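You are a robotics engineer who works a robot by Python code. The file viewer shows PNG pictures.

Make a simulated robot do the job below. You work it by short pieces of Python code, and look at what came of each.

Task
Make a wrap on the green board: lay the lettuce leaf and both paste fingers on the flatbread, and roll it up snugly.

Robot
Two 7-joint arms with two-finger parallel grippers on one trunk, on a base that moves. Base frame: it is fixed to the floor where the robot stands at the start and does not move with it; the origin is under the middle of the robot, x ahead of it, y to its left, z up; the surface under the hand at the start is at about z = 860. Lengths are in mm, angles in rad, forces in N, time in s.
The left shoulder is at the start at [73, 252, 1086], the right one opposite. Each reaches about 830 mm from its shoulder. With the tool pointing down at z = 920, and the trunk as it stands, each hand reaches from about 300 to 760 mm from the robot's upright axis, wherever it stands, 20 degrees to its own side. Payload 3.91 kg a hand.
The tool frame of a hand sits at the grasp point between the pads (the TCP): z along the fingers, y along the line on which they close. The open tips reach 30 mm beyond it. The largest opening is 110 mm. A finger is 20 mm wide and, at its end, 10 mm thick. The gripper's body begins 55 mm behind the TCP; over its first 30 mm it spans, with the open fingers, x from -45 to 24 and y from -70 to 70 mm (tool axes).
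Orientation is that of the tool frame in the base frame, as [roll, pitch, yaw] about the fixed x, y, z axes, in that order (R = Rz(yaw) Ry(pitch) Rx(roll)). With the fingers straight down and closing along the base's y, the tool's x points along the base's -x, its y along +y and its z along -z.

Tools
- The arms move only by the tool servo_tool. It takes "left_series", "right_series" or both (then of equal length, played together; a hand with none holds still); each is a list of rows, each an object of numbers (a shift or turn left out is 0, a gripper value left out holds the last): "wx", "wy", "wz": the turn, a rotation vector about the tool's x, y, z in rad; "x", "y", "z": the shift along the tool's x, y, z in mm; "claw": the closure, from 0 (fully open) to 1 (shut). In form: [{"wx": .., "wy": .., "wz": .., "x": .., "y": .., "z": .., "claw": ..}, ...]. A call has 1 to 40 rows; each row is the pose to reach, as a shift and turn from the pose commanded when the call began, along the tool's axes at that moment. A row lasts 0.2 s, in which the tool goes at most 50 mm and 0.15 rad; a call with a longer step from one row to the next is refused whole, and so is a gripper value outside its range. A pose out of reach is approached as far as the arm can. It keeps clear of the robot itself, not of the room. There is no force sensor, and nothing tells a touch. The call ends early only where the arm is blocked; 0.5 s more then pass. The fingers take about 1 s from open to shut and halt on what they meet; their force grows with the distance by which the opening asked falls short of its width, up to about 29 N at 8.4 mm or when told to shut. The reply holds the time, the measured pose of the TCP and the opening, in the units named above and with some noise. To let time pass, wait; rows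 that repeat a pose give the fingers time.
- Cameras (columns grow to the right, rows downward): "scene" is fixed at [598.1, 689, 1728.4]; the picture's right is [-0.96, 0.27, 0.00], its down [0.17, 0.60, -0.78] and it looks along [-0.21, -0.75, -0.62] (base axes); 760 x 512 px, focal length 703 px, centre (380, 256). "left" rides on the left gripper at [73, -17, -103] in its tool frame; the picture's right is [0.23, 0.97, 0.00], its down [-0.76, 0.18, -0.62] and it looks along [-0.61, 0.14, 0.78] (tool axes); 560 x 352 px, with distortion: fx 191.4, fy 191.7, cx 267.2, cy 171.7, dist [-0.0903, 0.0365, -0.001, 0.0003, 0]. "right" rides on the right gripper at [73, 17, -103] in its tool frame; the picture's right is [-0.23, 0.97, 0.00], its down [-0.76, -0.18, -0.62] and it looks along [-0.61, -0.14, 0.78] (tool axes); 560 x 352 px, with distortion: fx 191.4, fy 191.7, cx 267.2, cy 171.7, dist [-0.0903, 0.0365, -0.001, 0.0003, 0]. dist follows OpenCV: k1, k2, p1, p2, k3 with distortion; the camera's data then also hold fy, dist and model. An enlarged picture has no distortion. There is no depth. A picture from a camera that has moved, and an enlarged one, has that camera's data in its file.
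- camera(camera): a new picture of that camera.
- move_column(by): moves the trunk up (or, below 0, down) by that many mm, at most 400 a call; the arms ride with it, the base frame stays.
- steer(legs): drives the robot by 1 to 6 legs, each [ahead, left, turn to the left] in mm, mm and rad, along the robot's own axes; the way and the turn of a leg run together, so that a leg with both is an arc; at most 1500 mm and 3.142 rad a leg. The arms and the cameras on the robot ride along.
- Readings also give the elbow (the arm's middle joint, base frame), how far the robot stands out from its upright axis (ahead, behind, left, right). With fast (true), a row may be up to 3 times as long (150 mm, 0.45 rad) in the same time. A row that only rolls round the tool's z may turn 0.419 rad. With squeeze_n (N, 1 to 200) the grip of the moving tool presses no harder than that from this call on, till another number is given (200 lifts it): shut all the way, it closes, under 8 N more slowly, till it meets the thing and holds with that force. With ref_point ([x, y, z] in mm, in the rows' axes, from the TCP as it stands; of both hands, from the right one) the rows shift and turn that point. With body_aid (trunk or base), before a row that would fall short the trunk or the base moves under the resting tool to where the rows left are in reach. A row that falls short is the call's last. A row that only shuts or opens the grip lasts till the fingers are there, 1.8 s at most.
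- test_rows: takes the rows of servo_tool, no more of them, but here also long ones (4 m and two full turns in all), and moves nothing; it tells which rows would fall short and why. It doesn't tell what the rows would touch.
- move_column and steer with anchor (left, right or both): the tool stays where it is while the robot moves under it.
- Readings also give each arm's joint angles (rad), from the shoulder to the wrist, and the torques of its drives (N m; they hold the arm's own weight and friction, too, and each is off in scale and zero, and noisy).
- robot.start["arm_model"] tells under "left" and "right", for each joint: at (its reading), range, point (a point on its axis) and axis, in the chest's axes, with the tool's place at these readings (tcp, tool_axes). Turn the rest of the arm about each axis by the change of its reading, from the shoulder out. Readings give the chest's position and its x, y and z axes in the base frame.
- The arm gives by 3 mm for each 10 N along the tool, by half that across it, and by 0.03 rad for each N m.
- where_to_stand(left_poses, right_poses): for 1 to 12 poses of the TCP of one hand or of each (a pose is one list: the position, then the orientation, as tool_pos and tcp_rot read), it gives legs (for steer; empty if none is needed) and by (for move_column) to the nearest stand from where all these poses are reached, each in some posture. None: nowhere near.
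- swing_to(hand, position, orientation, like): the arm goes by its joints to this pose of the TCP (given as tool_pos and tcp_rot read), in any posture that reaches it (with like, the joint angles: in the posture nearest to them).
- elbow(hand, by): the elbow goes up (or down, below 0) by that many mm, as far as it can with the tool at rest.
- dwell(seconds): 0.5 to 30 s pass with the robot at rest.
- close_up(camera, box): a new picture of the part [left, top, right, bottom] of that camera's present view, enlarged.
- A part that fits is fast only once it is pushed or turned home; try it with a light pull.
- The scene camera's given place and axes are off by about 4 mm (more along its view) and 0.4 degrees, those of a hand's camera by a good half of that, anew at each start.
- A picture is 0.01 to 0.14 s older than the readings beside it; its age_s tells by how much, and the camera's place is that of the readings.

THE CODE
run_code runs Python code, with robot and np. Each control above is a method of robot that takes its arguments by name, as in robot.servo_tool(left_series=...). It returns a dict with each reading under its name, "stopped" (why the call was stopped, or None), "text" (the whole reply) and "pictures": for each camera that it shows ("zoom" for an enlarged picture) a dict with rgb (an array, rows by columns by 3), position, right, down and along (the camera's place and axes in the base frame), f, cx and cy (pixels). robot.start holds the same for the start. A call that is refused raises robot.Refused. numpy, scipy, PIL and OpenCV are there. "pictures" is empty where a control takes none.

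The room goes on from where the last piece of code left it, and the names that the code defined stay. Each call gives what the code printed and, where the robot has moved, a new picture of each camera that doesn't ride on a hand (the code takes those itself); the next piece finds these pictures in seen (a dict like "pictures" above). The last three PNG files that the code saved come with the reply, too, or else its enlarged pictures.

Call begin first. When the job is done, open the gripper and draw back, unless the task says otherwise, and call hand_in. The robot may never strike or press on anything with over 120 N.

Request:
begin()

```text
The code runs in /workdir/runs/start0.
time_s: 0.0
left_tool_pos: [431.5, -6.3, 1111.2]
left_tcp_rot: [3.141, -0.001, -3.141]
left_opening: 109.9
left_joint angles: [2.307, 0.131, -1.145, 1.59, 1.799, -2.011, 1.553]
left_joint torques: [16.82, 0.24, 8.11, -1.49, -0.01, -0.1, 0.09]
left_elbow: [396.9, 268.0, 1164.9]
right_tool_pos: [389.4, -397.7, 1203.9]
right_tcp_rot: [-3.141, 0.003, -3.141]
right_opening: 109.9
right_joint angles: [0.445, 2.222, 0.559, 1.716, 2.3, -1.826, 0.463]
right_joint torques: [7.22, 8.2, 6.91, -5.52, 0.07, -0.07, 0.02]
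right_elbow: [117.6, -503.4, 1299.2]
trunk travel left (down, up): [-350.0, 164.0]
robot x, y, heading: [0.7, -1.9, 0.0]
stands out: [487.0, 306.0, 336.0, 587.0]
chest position: [57.3, -0.4, 1096.7]
chest axes: [[0.8595, 0.0, -0.5112], [0.0, 1.0, 0.0], [0.5112, 0.0, 0.8595]]
at 0 s; pictures: scene
```

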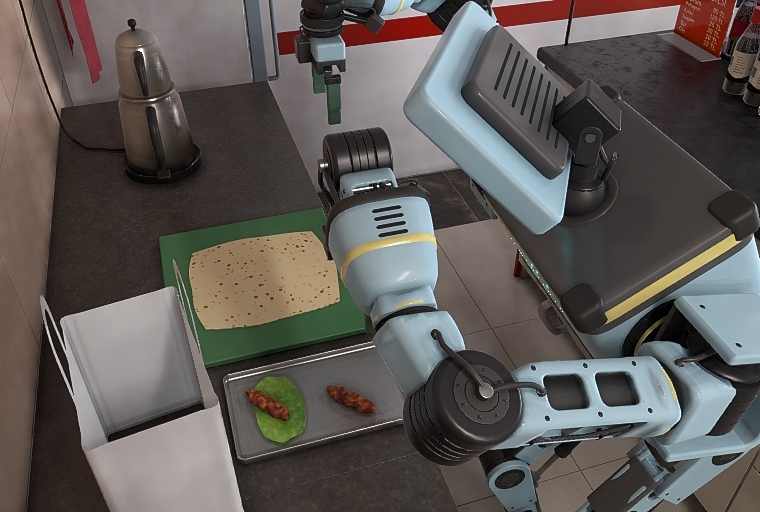

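```python
from PIL import Image
import json
print(robot.start.keys())
def save(p,name,scale=1):
    im=Image.fromarray(p['rgb'])
    if scale!=1: im=im.resize((int(im.width*scale),int(im.height*scale)),Image.LANCZOS)
    im.save(name)
r=robot.camera(camera='left'); print(r['text']); pl=r['pictures']['left']; save(pl,'l.png',2)
print({k:v for k,v in pl.items() if k!='rgb'})
r=robot.camera(camera='right'); pr=r['pictures']['right']; save(pr,'r.png',2)
r=robot.close_up(camera='scene',box=[140,190,440,480]); z=r['pictures']['zoom']; save(z,'z.png')
print({k:v for k,v in z.items() if k!='rgb'}, z['rgb'].shape)
print(robot.start['arm_model'])
```

```text
dict_keys(['stopped', 'text', 'time_s', 'left_tool_pos', 'left_tcp_rot', 'left_opening', 'left_joint angles', 'left_joint torques', 'left_elbow', 'right_tool_pos', 'right_tcp_rot', 'right_opening', 'right_joint angles', 'right_joint torques', 'right_elbow', 'trunk travel left (down, up)', 'robot x, y, heading', 'stands out', 'chest position', 'chest axes', 'pictures', 'arm_model'])
taken
{'position': array([ 359.3,  -23.4, 1214.5]), 'right': array([-2.290e-01,  9.735e-01,  9.000e-04]), 'down': array([0.7622, 0.1787, 0.6223]), 'along': array([ 0.6055,  0.1431, -0.7829]), 'f': 191.4, 'cx': 267.2, 'cy': 171.7, 'fy': 191.7, 'dist': array([-0.0903,  0.0365, -0.001 ,  0.0003,  0.    ]), 'model': 'radial', 'age_s': 0.033}
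{'position': array([ 598.1,  689. , 1728.4]), 'right': array([-0.9619,  0.2736,  0.    ]), 'down': array([ 0.1698,  0.5969, -0.7842]), 'along': array([-0.2145, -0.7543, -0.6205]), 'f': 1241.8, 'cx': 538.9, 'cy': 116.5, 'age_s': 0.096} (512, 760, 3)
{'left': {'at': [2.30733, 0.1316, -1.14511, 1.58965, 1.79891, -2.0101, 1.55299], 'range': [[-1.15192, 2.96706], [-0.40143, 2.56563], [-2.56563, 2.56563], [0.03491, 2.51327], [-2.86234, 2.86234], [-2.00713, 2.00713], [-3.00197, 3.00197]], 'point': [[20.0, 182.0, 0.0], [20.0, 252.0, 0.0], [93.3, 265.1, 66.5], [258.8, 268.6, 233.2], [260.8, 183.0, 290.1], [218.4, -6.1, 368.1], [246.5, -6.0, 320.9]], 'axis': [[0.0, -1.0, 0.0], [-0.6717, 0.0, 0.7409], [-0.7345, -0.1312, -0.6659], [0.6519, -0.4094, -0.6384], [0.2027, 0.9052, -0.3735], [-0.8592, -0.0186, -0.5112], [-0.5113, -0.0007, 0.8594]], 'slides': [False, False, False, False, False, False, False], 'tcp': [315.6, -5.9, 204.8], 'tool_axes': [[-0.8594, -0.0008, -0.5113], [-0.001, 1.0, 0.0002], [0.5113, 0.0007, -0.8594]]}, 'right': {'at': [0.44541, 2.22111, 0.5592, 1.71479, 2.29982, -1.82544, 0.46251], 'range': [[-1.15192, 2.96706], [-0.40143, 2.56563], [-2.56563, 2.56563], [0.03491, 2.51327], [-2.86234, 2.86234], [-2.00713, 2.00713], [-3.00197, 3.00197]], 'point': [[20.0, -182.0, 0.0], [20.0, -252.0, 0.0], [-6.0, -331.5, 54.5], [-49.3, -507.2, 204.2], [5.8, -487.0, 288.5], [134.2, -396.8, 426.4], [162.4, -396.8, 379.2]], 'axis': [[0.0, -1.0, 0.0], [-0.9024, 0.0, -0.4309], [-0.2609, -0.7959, 0.5463], [-0.7694, 0.5132, 0.3802], [0.6144, 0.4321, 0.6601], [0.3824, -0.8949, 0.2299], [0.513, -0.0013, -0.8584]], 'slides': [False, False, False, False, False, False, False], 'tcp': [231.7, -397.0, 263.3], 'tool_axes': [[-0.8584, 0.0, -0.513], [0.0007, 1.0, -0.0011], [0.513, -0.0013, -0.8584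]]}}
at 0 s; pictures: l.png, r.png, z.png
```

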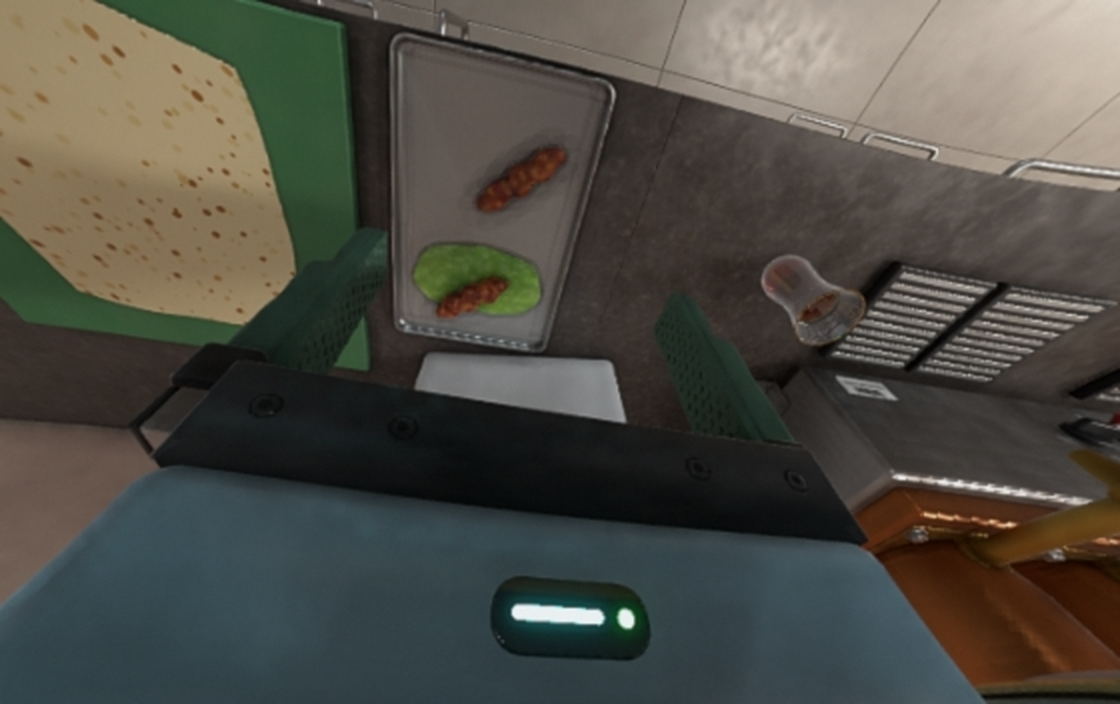

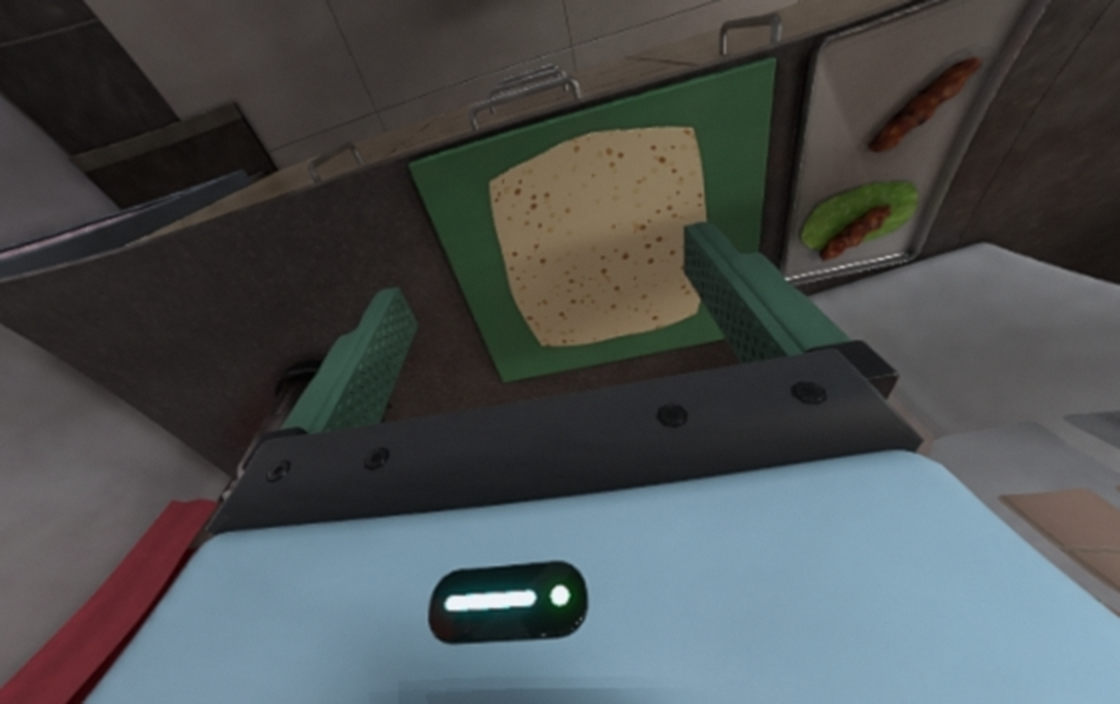

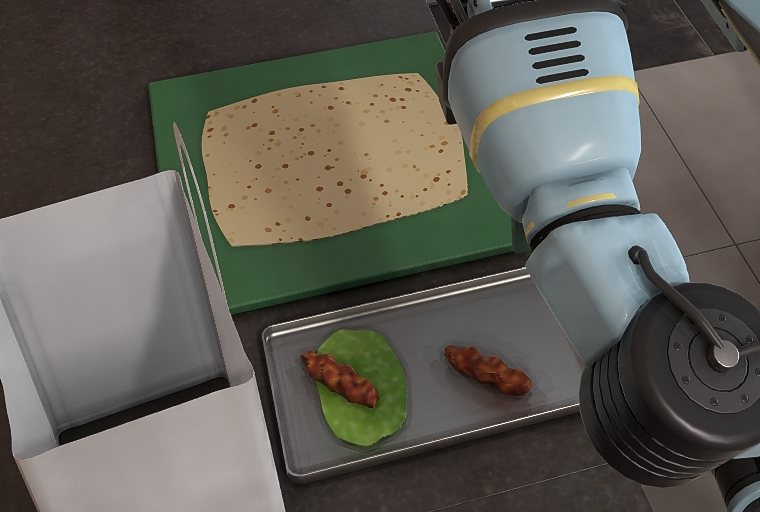

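```python
import cv2
from scipy.spatial.transform import Rotation as Rot
def ray(p,u,v):
    fx=p['f']; fy=p.get('fy',fx)
    if p.get('dist') is not None:
        K=np.array([[fx,0,p['cx']],[0,fy,p['cy']],[0,0,1.]])
        xy=cv2.undistortPointsIter(np.array([[[u,v]]],float),K,np.array(p['dist'],float),None,None,(cv2.TERM_CRITERIA_COUNT|cv2.TERM_CRITERIA_EPS,100,1e-9))[0,0]
    else: xy=((u-p['cx'])/fx,(v-p['cy'])/fy)
    d=np.array(p['along'])+xy[0]*np.array(p['right'])+xy[1]*np.array(p['down'])
    return np.array(p['position'],float),d/np.linalg.norm(d)
def onz(p,u,v,z):
    o,d=ray(p,u,v); return o+d*(z-o[2])/d[2]
def tri(*obs):
    A=np.zeros((3,3));b=np.zeros(3);rs=[]
    for p,u,v in obs:
        o,d=ray(p,u,v);M=np.eye(3)-np.outer(d,d);A+=M;b+=M@o;rs.append((o,M))
    x=np.linalg.solve(A,b)
    return x.round(1),[round(float(np.linalg.norm(M@(x-o))),1) for o,M in rs]
def proj(p,X):
    X=np.atleast_2d(np.array(X,float))-np.array(p['position'])
    c=np.stack([X@np.array(p['right']),X@np.array(p['down']),X@np.array(p['along'])],1)
    x=c[:,0]/c[:,2];y=c[:,1]/c[:,2]
    if p.get('dist') is not None:
        k1,k2,p1,p2,k3=p['dist'];r2=x*x+y*y;f=1+k1*r2+k2*r2*r2+k3*r2**3
        x,y=x*f+2*p1*x*y+p2*(r2+2*x*x),y*f+p1*(r2+2*y*y)+2*p2*x*y
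    return np.stack([p['f']*x+p['cx'],p.get('fy',p['f'])*y+p['cy']],1)
np.set_printoptions(suppress=True,precision=2,linewidth=160)
z0=z
print('bread far-left',tri((z0,234,246),(pr,698/2,313/2),(pl,243/2,325/2)))
print('bread near-left',tri((z0,467,196),(pr,692/2,127/2),(pl,235/2,67/2)))
print('bread near-right',tri((z0,418,73),(pr,490/2,181/2)))
print('bread far-right',tri((z0,208,111),(pr,541/2,345/2),(pl,79/2,291/2)))
print('board far right',tri((z0,149,83),(pr,504/2,381/2),(pl,22/2,321/2)))
print('board near right',tri((z0,437,32),(pr,410/2,163/2)))
print('board far left',tri((z0,230,310),(pl,369/2,369/2)))
print('board near left',tri((pr,775/2,58/2),(pl,345/2,22/2)))
print('finger A',tri((z0,488,369),(pl,521/2,178/2),(pr,925/2,104/2)))
print('finger B',tri((z0,340,379),(pl,472/2,297/2),(pr,856/2,232/2)))
def ortho(p,z,x0,x1,y0,y1,s=2,name=None,grid=50):
    # top view: up = +x, left = +y
    xs=np.arange(x1,x0,-1/s); ys=np.arange(y1,y0,-1/s)
    X,Y=np.meshgrid(xs,ys,indexing='ij')
    uv=proj(p,np.stack([X.ravel(),Y.ravel(),np.full(X.size,z)],1)).reshape(X.shape+(2,)).astype(np.float32)
    im=cv2.remap(p['rgb'],uv[...,0],uv[...,1],cv2.INTER_CUBIC)
    im=np.ascontiguousarray(im)
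    if grid:
        ov=im.copy()
        for x in range(int(np.ceil(x0/grid)*grid),int(x1)+1,grid):
            r_=int((x1-x)*s); cv2.line(ov,(0,r_),(im.shape[1],r_),(0,255,255),1); cv2.putText(im,str(x),(2,r_-2),0,0.4,(255,255,0),1);cv2.putText(ov,str(x),(2,r_-2),0,0.4,(255,255,0),1)
        for y in range(int(np.ceil(y0/grid)*grid),int(y1)+1,grid):
            c_=int((y1-y)*s); cv2.line(ov,(c_,0),(c_,im.shape[0]),(0,255,255),1); cv2.putText(im,str(y),(c_+2,12),0,0.4,(255,255,0),1);cv2.putText(ov,str(y),(c_+2,12),0,0.4,(255,255,0),1)
        im=cv2.addWeighted(im,0.7,ov,0.3,0)
    if name: Image.fromarray(im).save(name)
    return im
ortho(z0,868,250,750,-450,150,1.6,'o.png')
r=robot.close_up(camera='scene',box=[230,360,390,460]); z1=r['pictures']['zoom']; save(z1,'z.png')
r=robot.close_up(camera='scene',box=[170,220,360,345]); z2=r['pictures']['zoom']; save(z2,'z2.png')
```

```text
bread far-left (array([ 640.3, -242. ,  894.4]), [20.7, 8.6, 26.0])
bread near-left (array([ 413.3, -239.2,  877.1]), [2.9, 1.5, 3.8])
bread near-right (array([ 417.5, -454.3,  883. ]), [0.2, 0.2])
bread far-right (array([ 656. , -449.2,  879.8]), [2.4, 3.3, 4.7])
board far right (array([ 715.4, -522.8,  878.6]), [1.3, 3.6, 3.0])
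board near right (array([ 379.3, -530.5,  882.6]), [0.7, 0.7])
board far left (array([ 659. , -126.3,  911.1]), [9.9, 9.9])
board near left (array([ 371.8, -159.9,  866.9]), [0.9, 0.9])
finger A (array([445.2, -13.9, 877.2]), [0.5, 3.4, 3.0])
finger B (array([572.2, -38.7, 877. ]), [0.7, 3.0, 2.4])
at 0 s; pictures: o.png, z.png, z2.png
```

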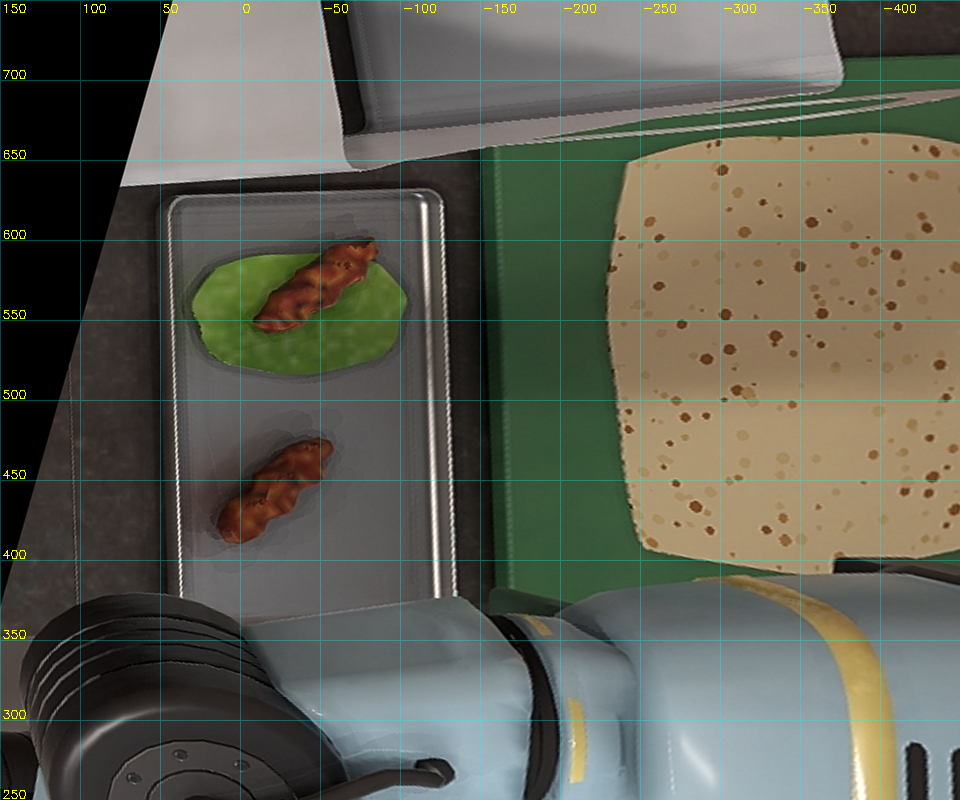

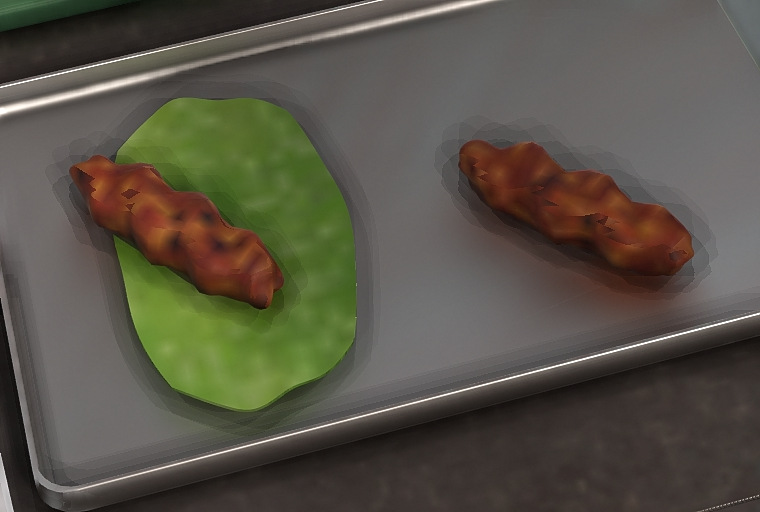

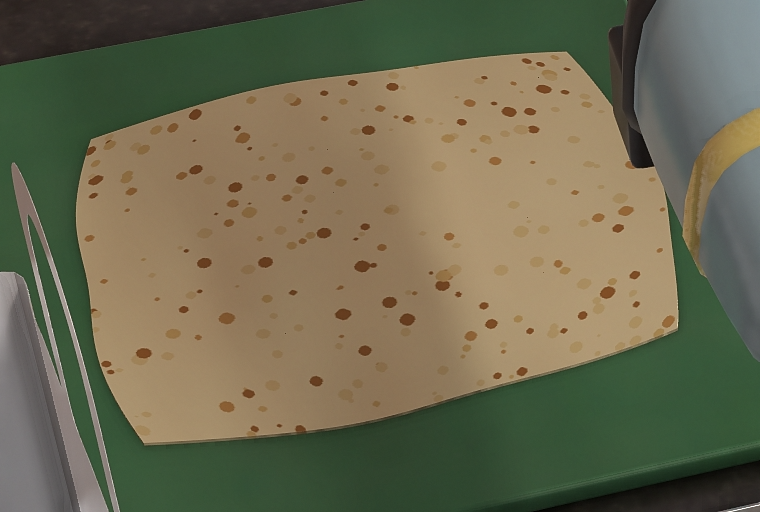

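```python
S0=robot.start['pictures']['scene']
for n,(u,v,zz) in dict(counter_end_near=(268,82,860),counter_end_far=(62,108,860),counter_edge=(455,505,860),counter_edge2=(315,190,860),kettle=(163,168,860),wall_floor=(440,172,0),wall_floor2=(400,180,0),counter2=(540,50,900),counter2b=(620,95,900)).items():
    print(n,onz(S0,u,v,zz))
print('bag near-right bottom',onz(pl,425/2,353/2,860),onz(pl,610/2,362/2,860))
print('bag top',tri((S0,216,405),(pr,985/2,243/2)))
for zz in (1050,1100,1150): print(zz,[onz(S0,u,v,zz) for u,v in [(176,287),(216,405),(62,318),(84,446),(174,260)]])
r=robot.close_up(camera='right',box=[200,20,400,200]); z3=r['pictures']['zoom']; save(z3,'z.png')
r=robot.close_up(camera='left',box=[180,60,320,190]); z4=r['pictures']['zoom']; save(z4,'z2.png')
r=robot.close_up(camera='scene',box=[380,0,760,256]); z5=r['pictures']['zoom']; save(z5,'z3.png')
```

```text
counter_end_near [  387.69 -1236.12   860.  ]
counter_end_far [  950.11 -1224.31   860.  ]
counter_edge [349.64 192.17 860.  ]
counter_edge2 [ 373.35 -637.75  860.  ]
kettle [ 699.51 -829.37  860.  ]
wall_floor [ -441.29 -1942.86     0.  ]
wall_floor2 [ -241.3  -1927.34     0.  ]
counter2 [ -425.71 -1148.39   900.  ]
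counter2b [-494.33 -809.18  900.  ]
bag near-right bottom [678.38 -84.71 860.  ] [640.7  139.04 860.  ]
bag top (array([608.1,  30.4, 955.2]), [37.9, 37.9])
1050 [array([ 672.62, -147.11, 1050.  ]), array([ 637.55,   92.5 , 1050.  ]), array([ 829.6 , -122.95, 1050.  ]), array([ 790.57,  111.77, 1050.  ]), array([ 672.1 , -213.09, 1050.  ])]
1100 [array([ 667.13,  -85.48, 1100.  ]), array([ 634.64,  136.46, 1100.  ]), array([ 812.54,  -63.11, 1100.  ]), array([ 776.39,  154.31, 1100.  ]), array([ 666.65, -146.61, 1100.  ])]
1150 [array([ 661.63,  -23.86, 1150.  ]), array([ 631.73,  180.43, 1150.  ]), array([ 795.48,   -3.26, 1150.  ]), array([ 762.2 ,  196.86, 1150.  ]), array([ 661.19,  -80.12, 1150.  ])]
at 0 s; pictures: z.png, z2.png, z3.png
```

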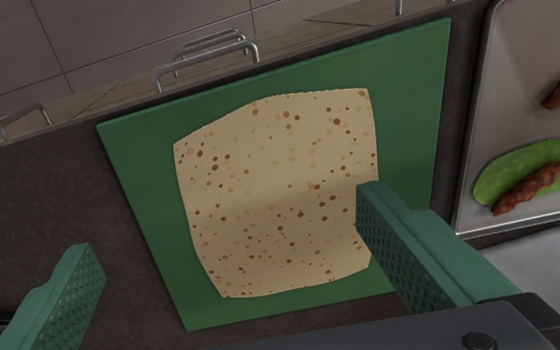

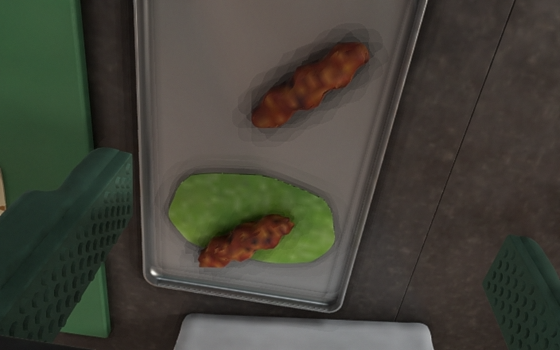

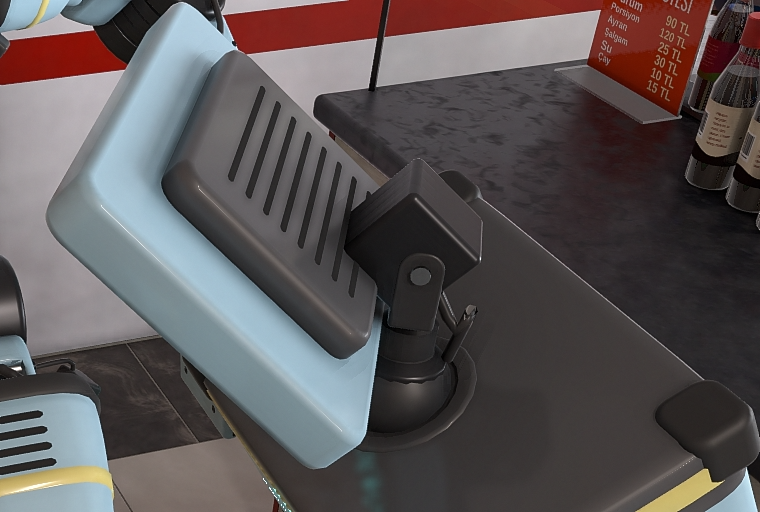

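```python
ST={}
CMD={}
def upd(r):
    for k,v in r.items():
        if k not in('pictures','text'): ST[k]=v
    if r.get('stopped'): print('STOPPED:',r['stopped'])
    return r
def meas(h): return np.array(ST[h+'_tool_pos'],float),Rot.from_euler('xyz',ST[h+'_tcp_rot']).as_matrix()
def sync(h=None,n=3):
    hs=[h] if h else ['left','right']
    P={k:[] for k in hs};RR={k:[] for k in hs}
    for i in range(n):
        upd(robot.dwell(seconds=0.5))
        for k in hs:
            p,R=meas(k);P[k].append(p);RR[k].append(R)
    for k in hs: CMD[k]=(np.mean(P[k],0),Rot.from_matrix(np.array(RR[k])).mean().as_matrix())
R0=np.diag([-1.,1,-1])
def ori(yaw=0,pitch=0,roll=0):
    # yaw about base z of the fingers-down pose; then pitch about base y (+: tips point to -x, wrist ahead), roll about base x (+: tips point +y)
    return Rot.from_euler('x',roll,degrees=True).as_matrix()@Rot.from_euler('y',pitch,degrees=True).as_matrix()@Rot.from_euler('z',yaw,degrees=True).as_matrix()@R0
def row(h,p,R,claw=None):
    p0,Rr=CMD[h]; d=Rr.T@(np.array(p,float)-p0); w=Rot.from_matrix(Rr.T@R).as_rotvec()
    o=dict(x=float(d[0]),y=float(d[1]),z=float(d[2]),wx=float(w[0]),wy=float(w[1]),wz=float(w[2]))
    if claw is not None:o['claw']=float(np.clip(claw,0,1))
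    return o
def cl(opening): return 1-opening/110
def play(paths,**kw):
    # paths: {hand:[(p,R,claw),...]}
    n=len(next(iter(paths.values())))
    for i in range(0,n,40):
        a={h+'_series':[row(h,*q) for q in P[i:i+40]] for h,P in paths.items()}
        r=upd(robot.servo_tool(**a,**kw))
        for h,P in paths.items():
            q=P[i:i+40][-1]; CMD[h]=(np.array(q[0],float),q[1])
        if r.get('stopped'):
            print(r['text']); sync(); return r
    return r
def nsteps(a,b,v,w):
    return max(1,int(np.ceil(np.linalg.norm(np.array(b[0])-a[0])/v)),int(np.ceil(Rot.from_matrix(a[1].T@b[1]).magnitude()/w)))
def interp(a,b,n,claw=None):
    rv=Rot.from_matrix(a[1].T@b[1]).as_rotvec()
    return [(a[0]+(np.array(b[0],float)-a[0])*t,a[1]@Rot.from_rotvec(rv*t).as_matrix(),claw) for t in np.arange(1,n+1)/n]
def go2(T,v=30,w=0.12,claw=None,quiet=False,**kw):
    T={h:(np.array(CMD[h][0] if t[0] is None else t[0],float),CMD[h][1] if t[1] is None else t[1]) for h,t in T.items()}
    n=max(nsteps(CMD[h],T[h],v,w) for h in T)
    r=play({h:interp(CMD[h],T[h],n,claw[h] if isinstance(claw,dict) else claw) for h in T},**kw)
    if not quiet:
        for h in T: rep(h)
    return r
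def go(h,p=None,R=None,**kw): return go2({h:(p,R)},**kw)
def rep(h):
    p,R=meas(h); print(h,'pos',p,'err',(p-CMD[h][0]),'rot err',Rot.from_matrix(R@CMD[h][1].T).as_rotvec()*57.3,'open',ST[h+'_opening'])
def test(h,p,R):
    r=robot.test_rows(**{h+'_series':[row(h,p,R)]}); print(r['text'])
def cam(c,name=None,scale=2):
    p=robot.camera(camera=c)['pictures'][c]
    if name: save(p,name,scale)
    return p
def zoom(c,box,name=None,scale=1):
    p=robot.close_up(camera=c,box=[int(b) for b in box])['pictures']['zoom']
    if name: save(p,name,scale)
    return p
r=upd(robot.steer(legs=[[0,-320,0]])); print(r['text'])
sync()
pl=cam('left','l.png'); pr=cam('right','r.png')
```

```text
time_s: 3.5
left_tool_pos: [431.7, -333.4, 1111.8]
left_tcp_rot: [3.141, -0.001, -3.139]
left_opening: 109.9
left_joint angles: [2.307, 0.131, -1.145, 1.59, 1.799, -2.011, 1.553]
left_joint torques: [16.92, 0.57, 8.63, -0.83, -0.04, -0.01, 0.1]
left_elbow: [398.6, -60.3, 1164.2]
right_tool_pos: [388.8, -724.5, 1204.0]
right_tcp_rot: [-3.141, 0.003, -3.141]
right_opening: 109.9
right_joint angles: [0.445, 2.222, 0.559, 1.716, 2.3, -1.826, 0.463]
right_joint torques: [7.02, 8.25, 6.59, -5.27, 0.05, -0.08, 0.02]
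right_elbow: [117.9, -834.8, 1296.0]
trunk travel left (down, up): [-350.0, 164.0]
robot x, y, heading: [-1.2, -327.7, -0.005]
stands out: [487.0, 306.0, 337.0, 586.0]
chest position: [55.7, -327.5, 1095.4]
chest axes: [[0.8595, -0.0003, -0.5112], [-0.0001, 1.0, -0.0007], [0.5112, 0.0006, 0.8595]]
at 5 s; pictures: scene, l.png, r.png
```

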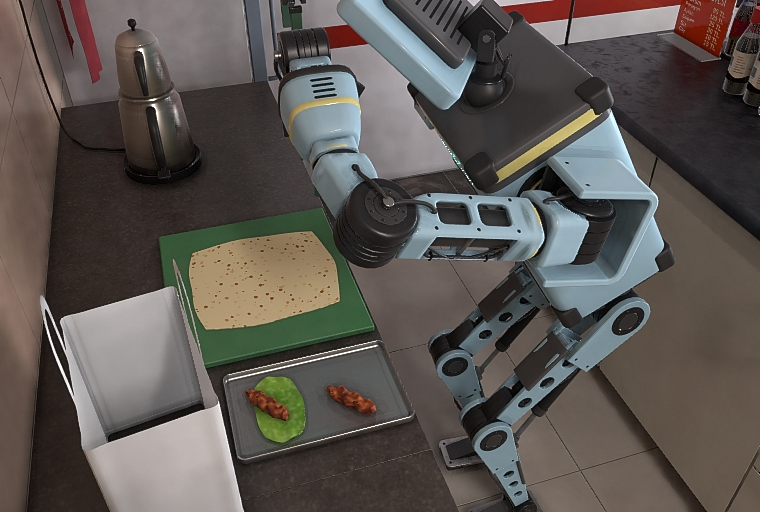

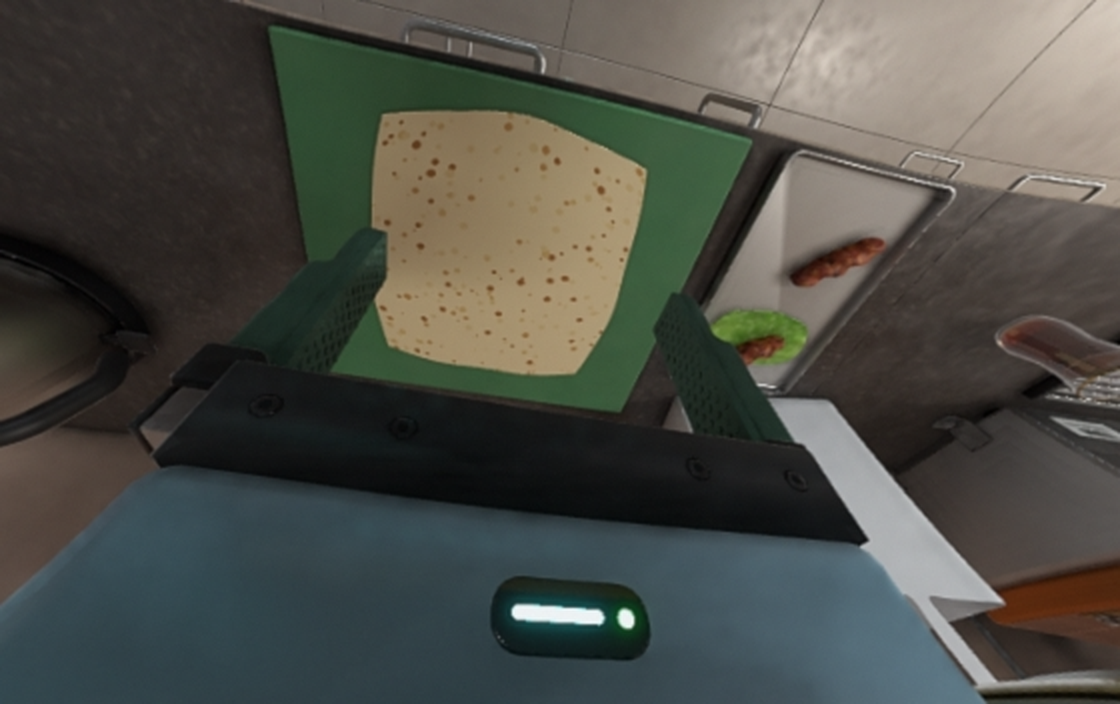

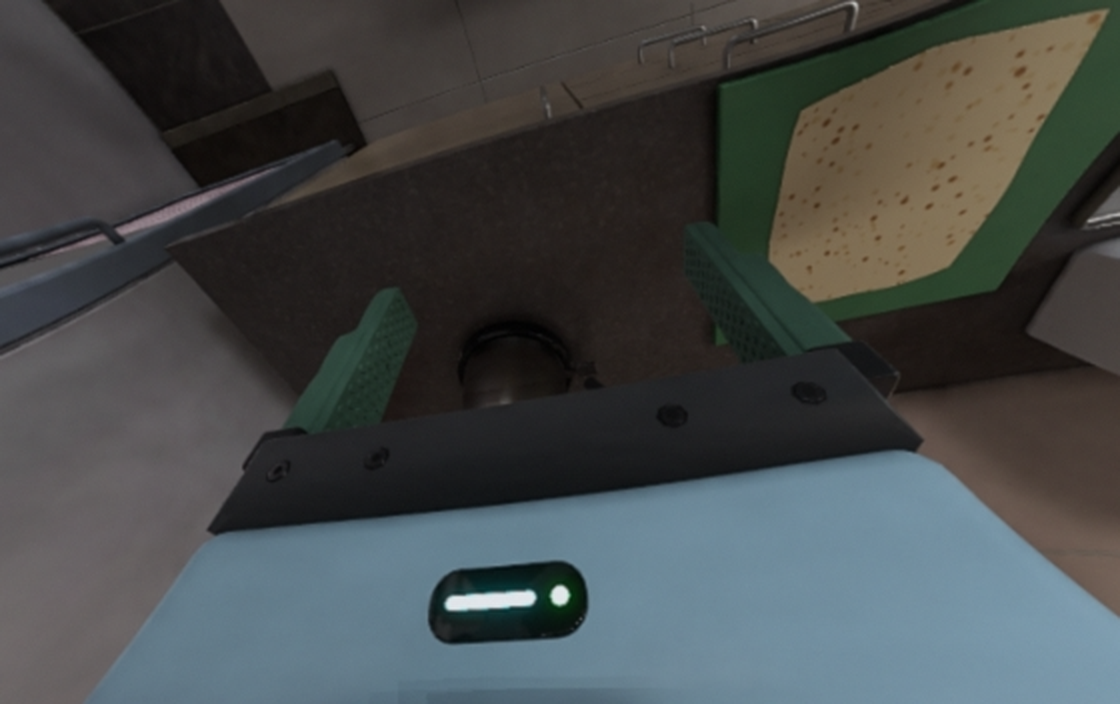

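```python
V=[]
def grab(h,zb=None):
    upd(robot.dwell(seconds=0.5))
    p=cam(h); p['tool']=meas(h); p['hand']=h
    return p
V.append(grab('left'))
for P,yaw in [((480,-330,1020),0),((480,-260,1000),0),((500,-340,1000),-45),((520,-300,1000),-90)]:
    test('left',P,ori(yaw))
```

```text
every row is in reach
every row is in reach
every row is in reach
every row is in reach
at 6 s; pictures: scene
```

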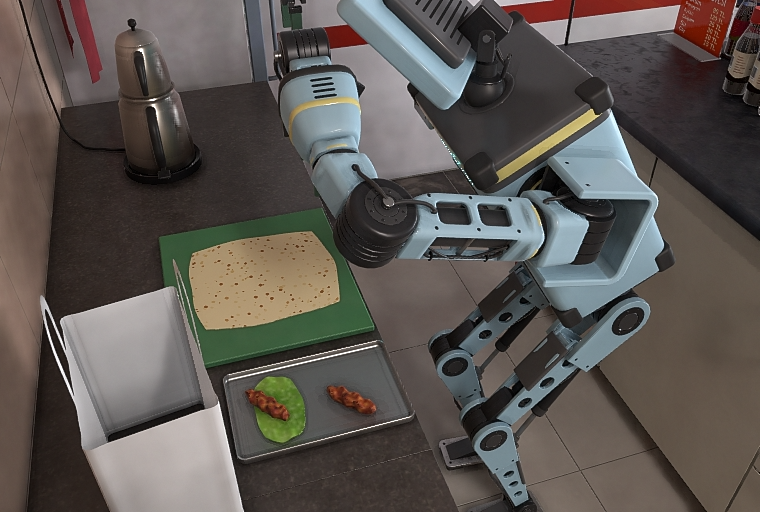

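```python
Z=[]
def grabz(h,X,half=90):
    upd(robot.dwell(seconds=0.5))
    u,v=proj(cam(h),X)[0]
    hw=half;hh=half*352/560
    u=np.clip(u,hw,560-hw);v=np.clip(v,hh,352-hh)
    p=zoom(h,[u-hw,v-hh,u+hw,v+hh]); p['tool']=meas(h); p['hand']=h
    return p
for P,yaw in [((480,-330,1020),0),((520,-260,1000),0),((500,-340,1000),-45),((520,-340,1000),-90),((480,-400,1000),0)]:
    go('left',P,ori(yaw)); V.append(grab('left')); print(ST['left_elbow'],ST['left_joint angles'])
ims=[ortho(p,876,350,740,-550,-140,1.2) for p in V]
Image.fromarray(np.vstack([np.hstack(ims[:3]),np.hstack(ims[3:6])])).save('o.png')
```

```text
left pos [ 481.2 -330.5 1021.3] err [ 1.2 -0.5  1.3] rot err [0.03 0.06 0.03] open 109.9
[396.8, -37.0, 1166.7] [2.325, 0.206, -1.478, 1.564, 1.787, -1.707, 1.384]
left pos [ 520.8 -262.3 1002.4] err [ 0.8 -2.3  2.4] rot err [0.03 0.06 0.03] open 109.9
[389.7, 13.3, 1145.4] [2.279, 0.363, -1.51, 1.567, 1.737, -1.695, 1.22]
left pos [ 501.3 -341.5 1002. ] err [ 1.3 -1.5  2. ] rot err [ 0.15 -0.06 -0.3 ] open 109.9
[405.1, -53.1, 1145.6] [2.264, 0.159, -1.475, 1.48, 1.716, -1.705, 0.552]
left pos [ 520.  -340.1  999.5] err [ 0.  -0.1 -0.5] rot err [-0.   -0.03 -0.1 ] open 109.9
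[404.6, -57.1, 1137.8] [2.246, 0.14, -1.452, 1.395, 1.686, -1.731, -0.3]
left pos [ 480.7 -400.4  998.9] err [ 0.7 -0.4 -1.1] rot err [-0.03 -0.    0.32] open 109.9
[398.3, -104.0, 1149.4] [2.309, 0.005, -1.503, 1.391, 1.754, -1.674, 1.403]
at 19 s; pictures: scene, o.png
```

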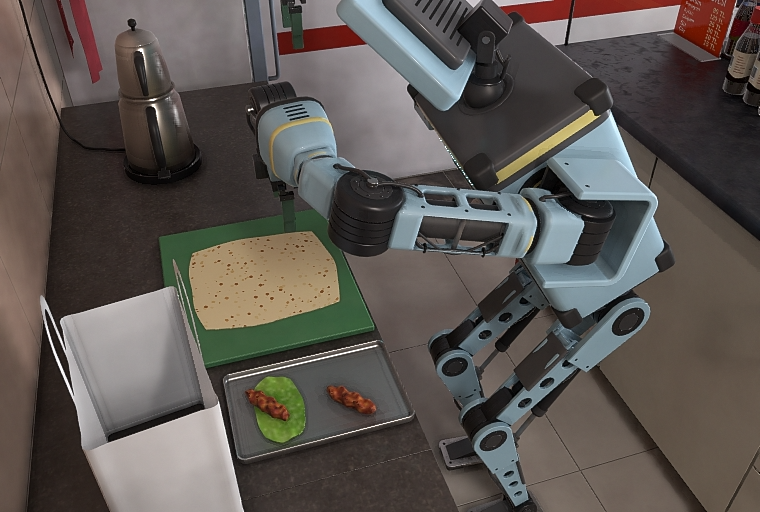

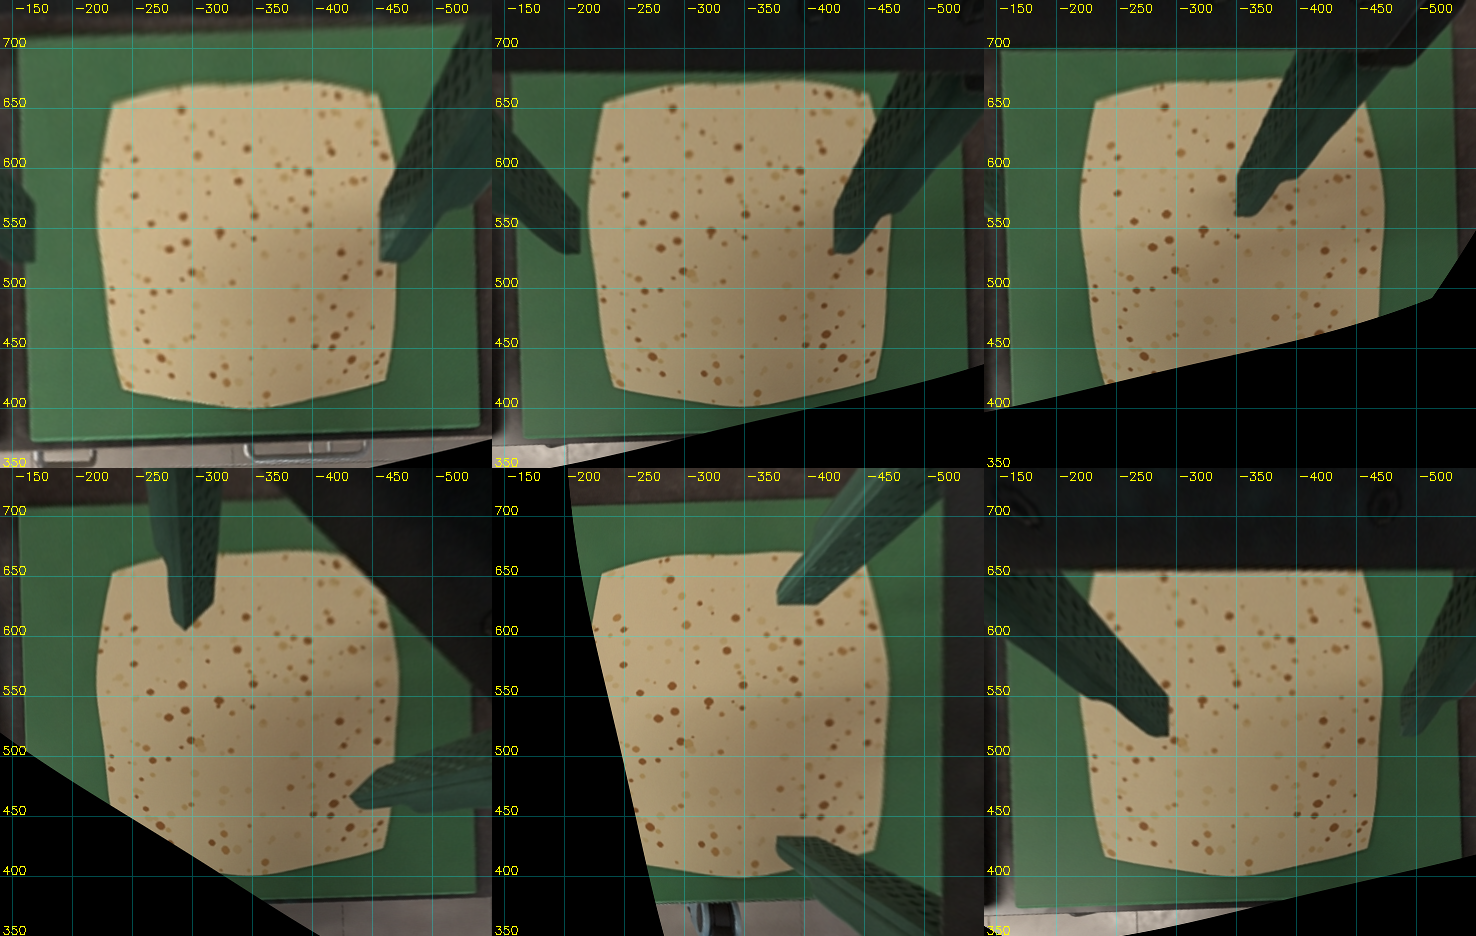

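```python
from scipy import ndimage as ndi
from scipy.optimize import least_squares
def spots(p,zz=876,s=2):
    im=ortho(p,zz,390,690,-480,-210,s,grid=0).astype(float)
    g=im[...,1]; bg=ndi.median_filter(g,size=31); 
    m=(g<0.8*bg)&(im[...,0]>im[...,1]*1.25)
    lab,n=ndi.label(m); out=[]
    for i in range(1,n+1):
        mm=lab==i
        if 25<mm.sum()<400:
            w=(bg-g)*mm; c=ndi.center_of_mass(w)
            X=np.array([690-c[0]/s,-210-c[1]/s,zz]); out.append((X,proj(p,X)[0]))
    return out
SP=[spots(p) for p in V]; print([len(s) for s in SP])
ref=SP[1]
tracks=[]
for X,uv in ref:
    t=[]
    for j,s in enumerate(SP):
        d=[np.linalg.norm(X-Y) for Y,_ in s]; k=np.argmin(d)
        if d[k]<3.5:t.append((j,s[k][1]))
    if len(t)>=4: tracks.append((X,t))
print(len(tracks))
def corr(p,e):
    q=dict(p); B=np.array([p['right'],p['down'],p['along']],float).T
    q['position']=np.array(p['position'])+B@e[:3]
    B2=B@Rot.from_rotvec(np.radians(e[3:6])).as_matrix()
    q['right'],q['down'],q['along']=B2.T
    return q
def res(x):
    e=x[:6]; zz=x[6]; XY=x[7:].reshape(-1,2); Q=[corr(p,e) for p in V]; o=[]
    for (X,t),xy in zip(tracks,XY):
        for j,uv in t: o+=list((proj(Q[j],[xy[0],xy[1],zz])[0]-uv)/0.7)
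    o+=list(e[:3]/2.2*3)+list(e[3:]/0.23*3)
    return np.array(o)
x0=np.r_[np.zeros(6),876,np.array([t[0][:2] for t in tracks]).ravel()]
s=least_squares(res,x0,loss='soft_l1'); print(s.x[:7],np.std(s.fun)*0.7)
eL=s.x[:6]; zb=s.x[6]; SPW=np.c_[s.x[7:].reshape(-1,2),np.full(len(tracks),zb)]
# scene camera
ss=spots(z2); pairs=[]
off=np.array([-2.5,-4,0])
for it in range(3):
    pairs=[]
    for X in SPW:
        d=[np.linalg.norm((X+off-Y)[:2]) for Y,_ in ss]; k=np.argmin(d)
        if d[k]<6: pairs.append((X,ss[k][1],ss[k][0]))
    off=np.mean([c-a for a,b,c in pairs],0); print(len(pairs),off)
```

```text
[50, 63, 50, 65, 62, 62]
55
[  0.73  -0.59  -0.47  -0.25   0.05   0.61 876.13] 0.43213344667856635
52 [-7.11 -4.34 -0.13]
55 [-7.44 -4.36 -0.13]
55 [-7.44 -4.36 -0.13]
at 19 s; pictures: none, as the robot has not moved
```

```python
def res2(e):
    q=corr(z2,e); o=[]
    for X,uv,_ in pairs: o+=list((proj(q,X)[0]-uv)/2)
    return np.r_[o,e[:3]/4*2,e[3:]/0.4*2]
s=least_squares(res2,np.zeros(6),loss='soft_l1'); eS=s.x; print(eS,np.std(s.fun))
E={'left':eL,'scene':eS,'right':np.zeros(6)}
def cam(c,name=None,scale=2):
    p=corr(robot.camera(camera=c)['pictures'][c],E[c])
    if name: save(p,name,scale)
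    return p
def zoom(c,box,name=None,scale=1):
    p=corr(robot.close_up(camera=c,box=[int(b) for b in box])['pictures']['zoom'],E[c])
    if name: save(p,name,scale)
    return p
go('left',(470,-200,1010),ori(0))
go('left',(470,-40,1000),ori(0)); t1=grab('left'); save(t1,'l.png',2)
t1z=grabz('left',(555,-38,865),70); save(t1z,'z.png',2)
ortho(t1,864,340,660,-170,90,3,'o.png')
print(ST['left_elbow'])
```

```text
[-6.87 -0.26  2.4  -0.25  0.    0.44] 0.5638701967393079
left pos [ 470.2 -200.4 1012.2] err [ 0.2 -0.4  2.2] rot err [-0.09 -0.06  0.09] open 109.9
left pos [ 471.1  -39.9 1000.3] err [1.1 0.1 0.3] rot err [-0.09 -0.06  0.09] open 109.9
[271.8, 190.8, 1124.8]
at 24 s; pictures: scene, l.png, z.png, o.png
```

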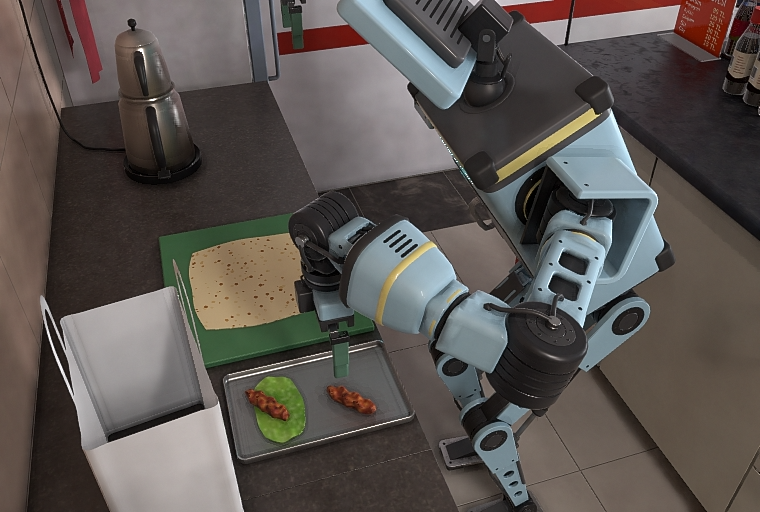

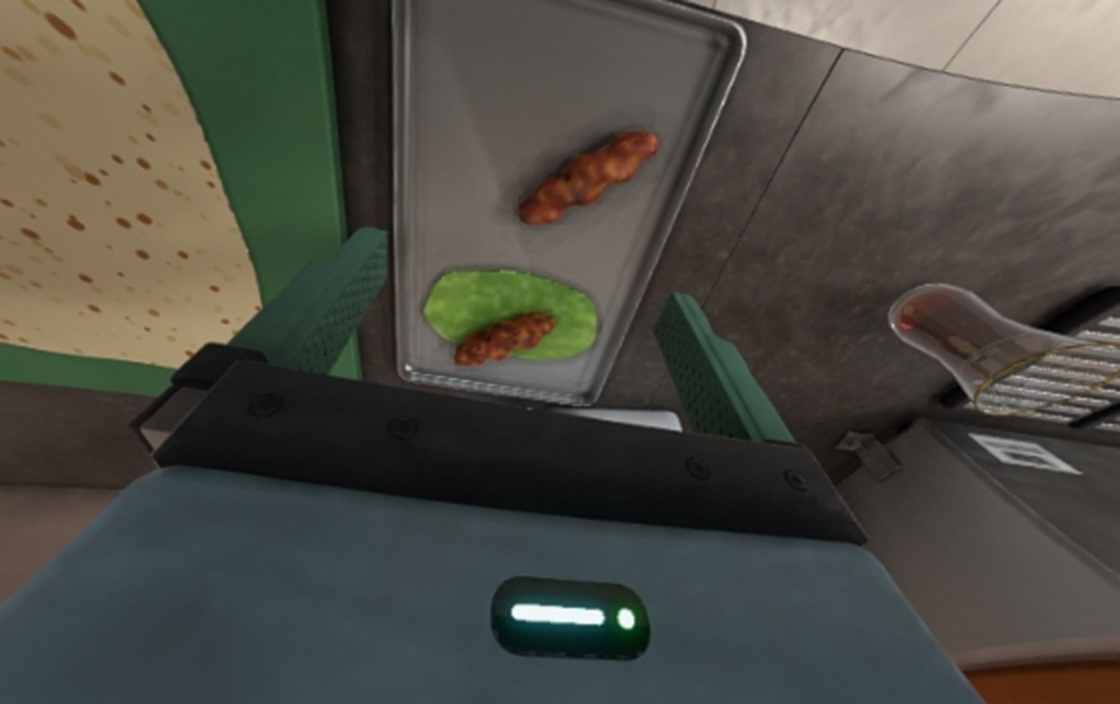

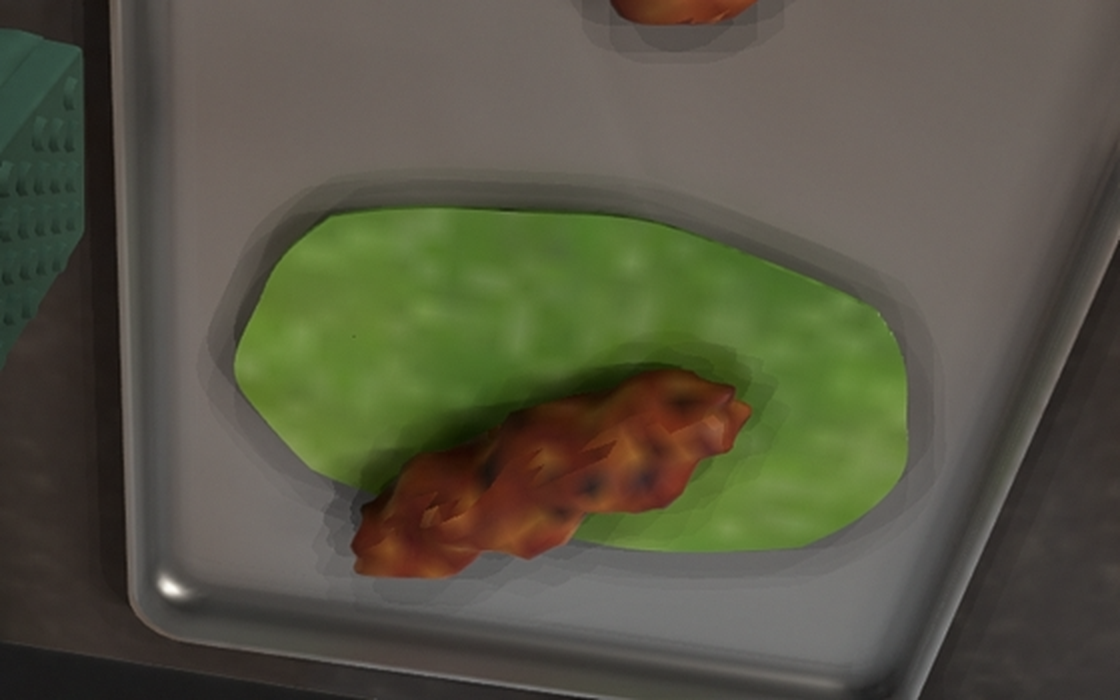

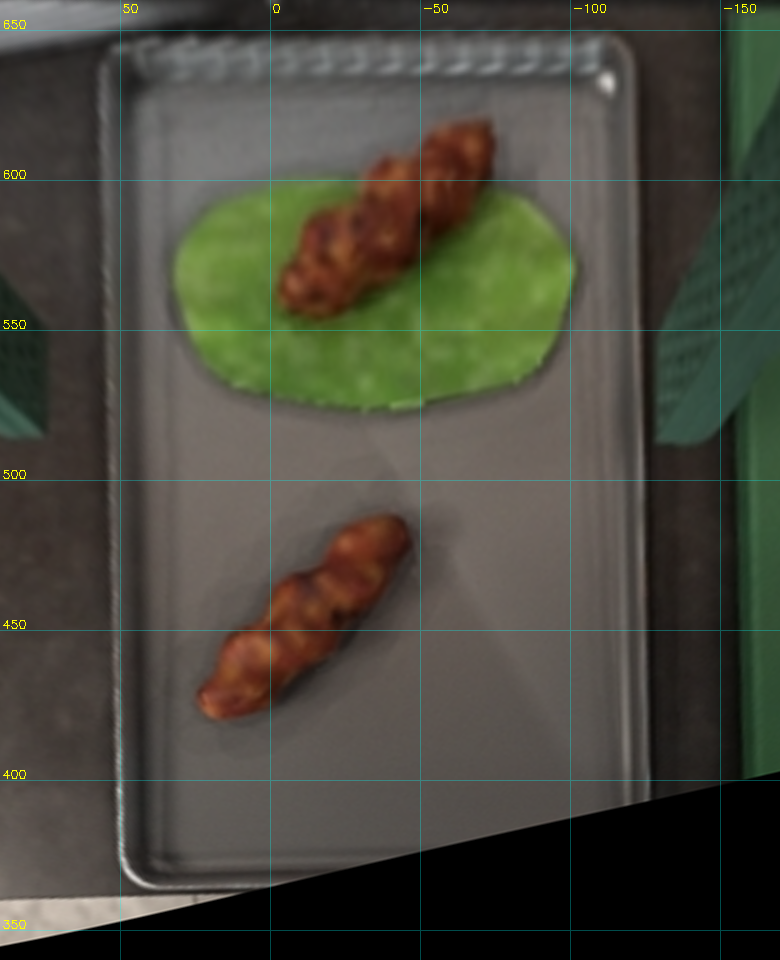

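```python
z1c=corr(z1,eS); S0c=corr(S0,eS)
print(tri((z1c,178,98),(t1z,236/2,360/2)),tri((z1c,262,98),(t1z,330/2,214/2)))
def redmask(im):
    im=im.astype(float); return (im[...,0]>1.45*im[...,1])&(im[...,0]>1.7*im[...,2])&(im[...,0]>35)
def blobs(p,zz,box,s=2,mask=redmask,minn=800):
    x0,x1,y0,y1=box
    im=ortho(p,zz,x0,x1,y0,y1,s,grid=0); m=ndi.binary_fill_holes(ndi.binary_closing(mask(im),iterations=2))
    lab,n=ndi.label(m);o=[]
    for i in range(1,n+1):
        rr,cc=np.nonzero(lab==i)
        if len(rr)<minn: continue
        P=np.c_[x1-rr/s,y1-cc/s];c=P.mean(0);w,v=np.linalg.eigh(np.cov(P.T));a=v[:,1]*np.sign(-v[1,1])
        L=(P-c)@a;W=(P-c)@v[:,0]
        o.append((c,round(np.degrees(np.arctan2(a[1],a[0])),1),round(np.ptp(L),1),round(np.ptp(W),1)))
    return o
for zz in (870,874,878):
    print(zz,blobs(t1,zz,(380,640,-120,50)),'\n   ',blobs(z1c,zz,(380,640,-120,50)))
print(onz(t1,580/2,410/2,860),onz(t1,680/2,414/2,860))
zs=zoom('scene',[30,240,270,512],'z.png')
```

```text
(array([ 569.7, -100.8,  867.4]), [1.5, 1.5]) (array([539.2, -88.7, 867.1]), [6.0, 6.0])
870 [(array([581.93, -40.18]), np.float64(-49.9), np.float64(87.0), np.float64(31.7)), (array([452.42, -12.86]), np.float64(-45.4), np.float64(89.1), np.float64(29.0))] 
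    [(array([580.02, -44.52]), np.float64(-53.3), np.float64(91.6), np.float64(29.9)), (array([452.5 , -12.05]), np.float64(-54.6), np.float64(91.6), np.float64(40.5))]
874 [(array([578.76, -40.47]), np.float64(-49.9), np.float64(85.6), np.float64(31.1)), (array([451.48, -13.62]), np.float64(-45.4), np.float64(88.1), np.float64(28.0))] 
    [(array([580.13, -41.1 ]), np.float64(-53.4), np.float64(90.9), np.float64(29.8)), (array([453.17,  -8.8 ]), np.float64(-54.6), np.float64(91.3), np.float64(39.9))]
878 [(array([575.57, -40.77]), np.float64(-49.9), np.float64(84.1), np.float64(30.5)), (array([450.52, -14.38]), np.float64(-45.4), np.float64(86.3), np.float64(27.6))] 
    [(array([580.26, -37.69]), np.float64(-53.4), np.float64(90.6), np.float64(29.6)), (array([453.88,  -5.53]), np.float64(-54.7), np.float64(91.0), np.float64(40.0))]
[657.56  48.67 860.  ] [643.33 147.09 860.  ]
at 24 s; pictures: z.png
```

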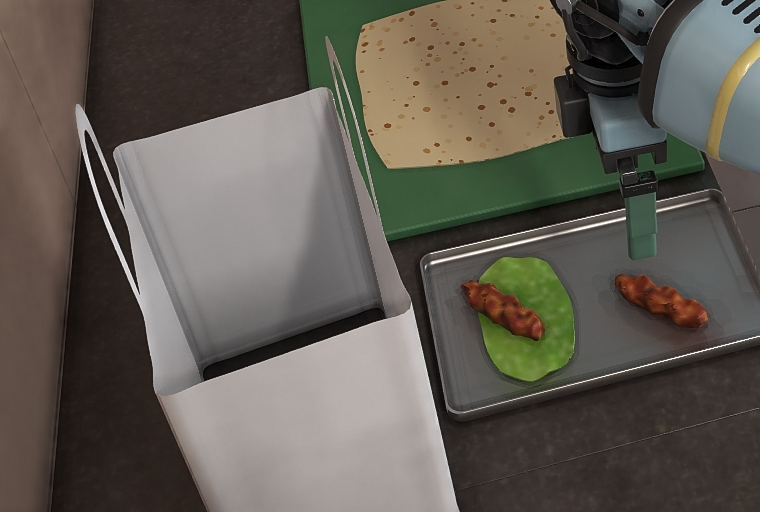

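```python
def tilt(R,deg,axis='y'): return R@Rot.from_euler(axis,deg,degrees=True).as_matrix()
RB=tilt(ori(-50),-15)
print(RB)
go('left',(500,-41,960),RB,claw=cl(50))
upd(robot.dwell(seconds=0.5))
s=cam('scene'); u,v=proj(s,CMD['left'][0]+[0,0,70])[0]
zs=zoom('scene',[u-120,v-90,u+120,v+90],'z.png',1.5)
t2=cam('left','l.png')
print(ST['left_elbow'],ST['left_joint angles'])
```

```text
[[-0.62  0.77  0.17]
 [ 0.74  0.64 -0.2 ]
 [-0.26  0.   -0.97]]
left pos [501.  -41.4 962.1] err [ 1.  -0.4  2.1] rot err [0.06 0.   0.01] open 50.2
[248.7, 205.2, 1095.2] [2.098, 1.1, -1.398, 1.962, 1.634, -1.47, -0.003]
at 27 s; pictures: scene, z.png, l.png
```

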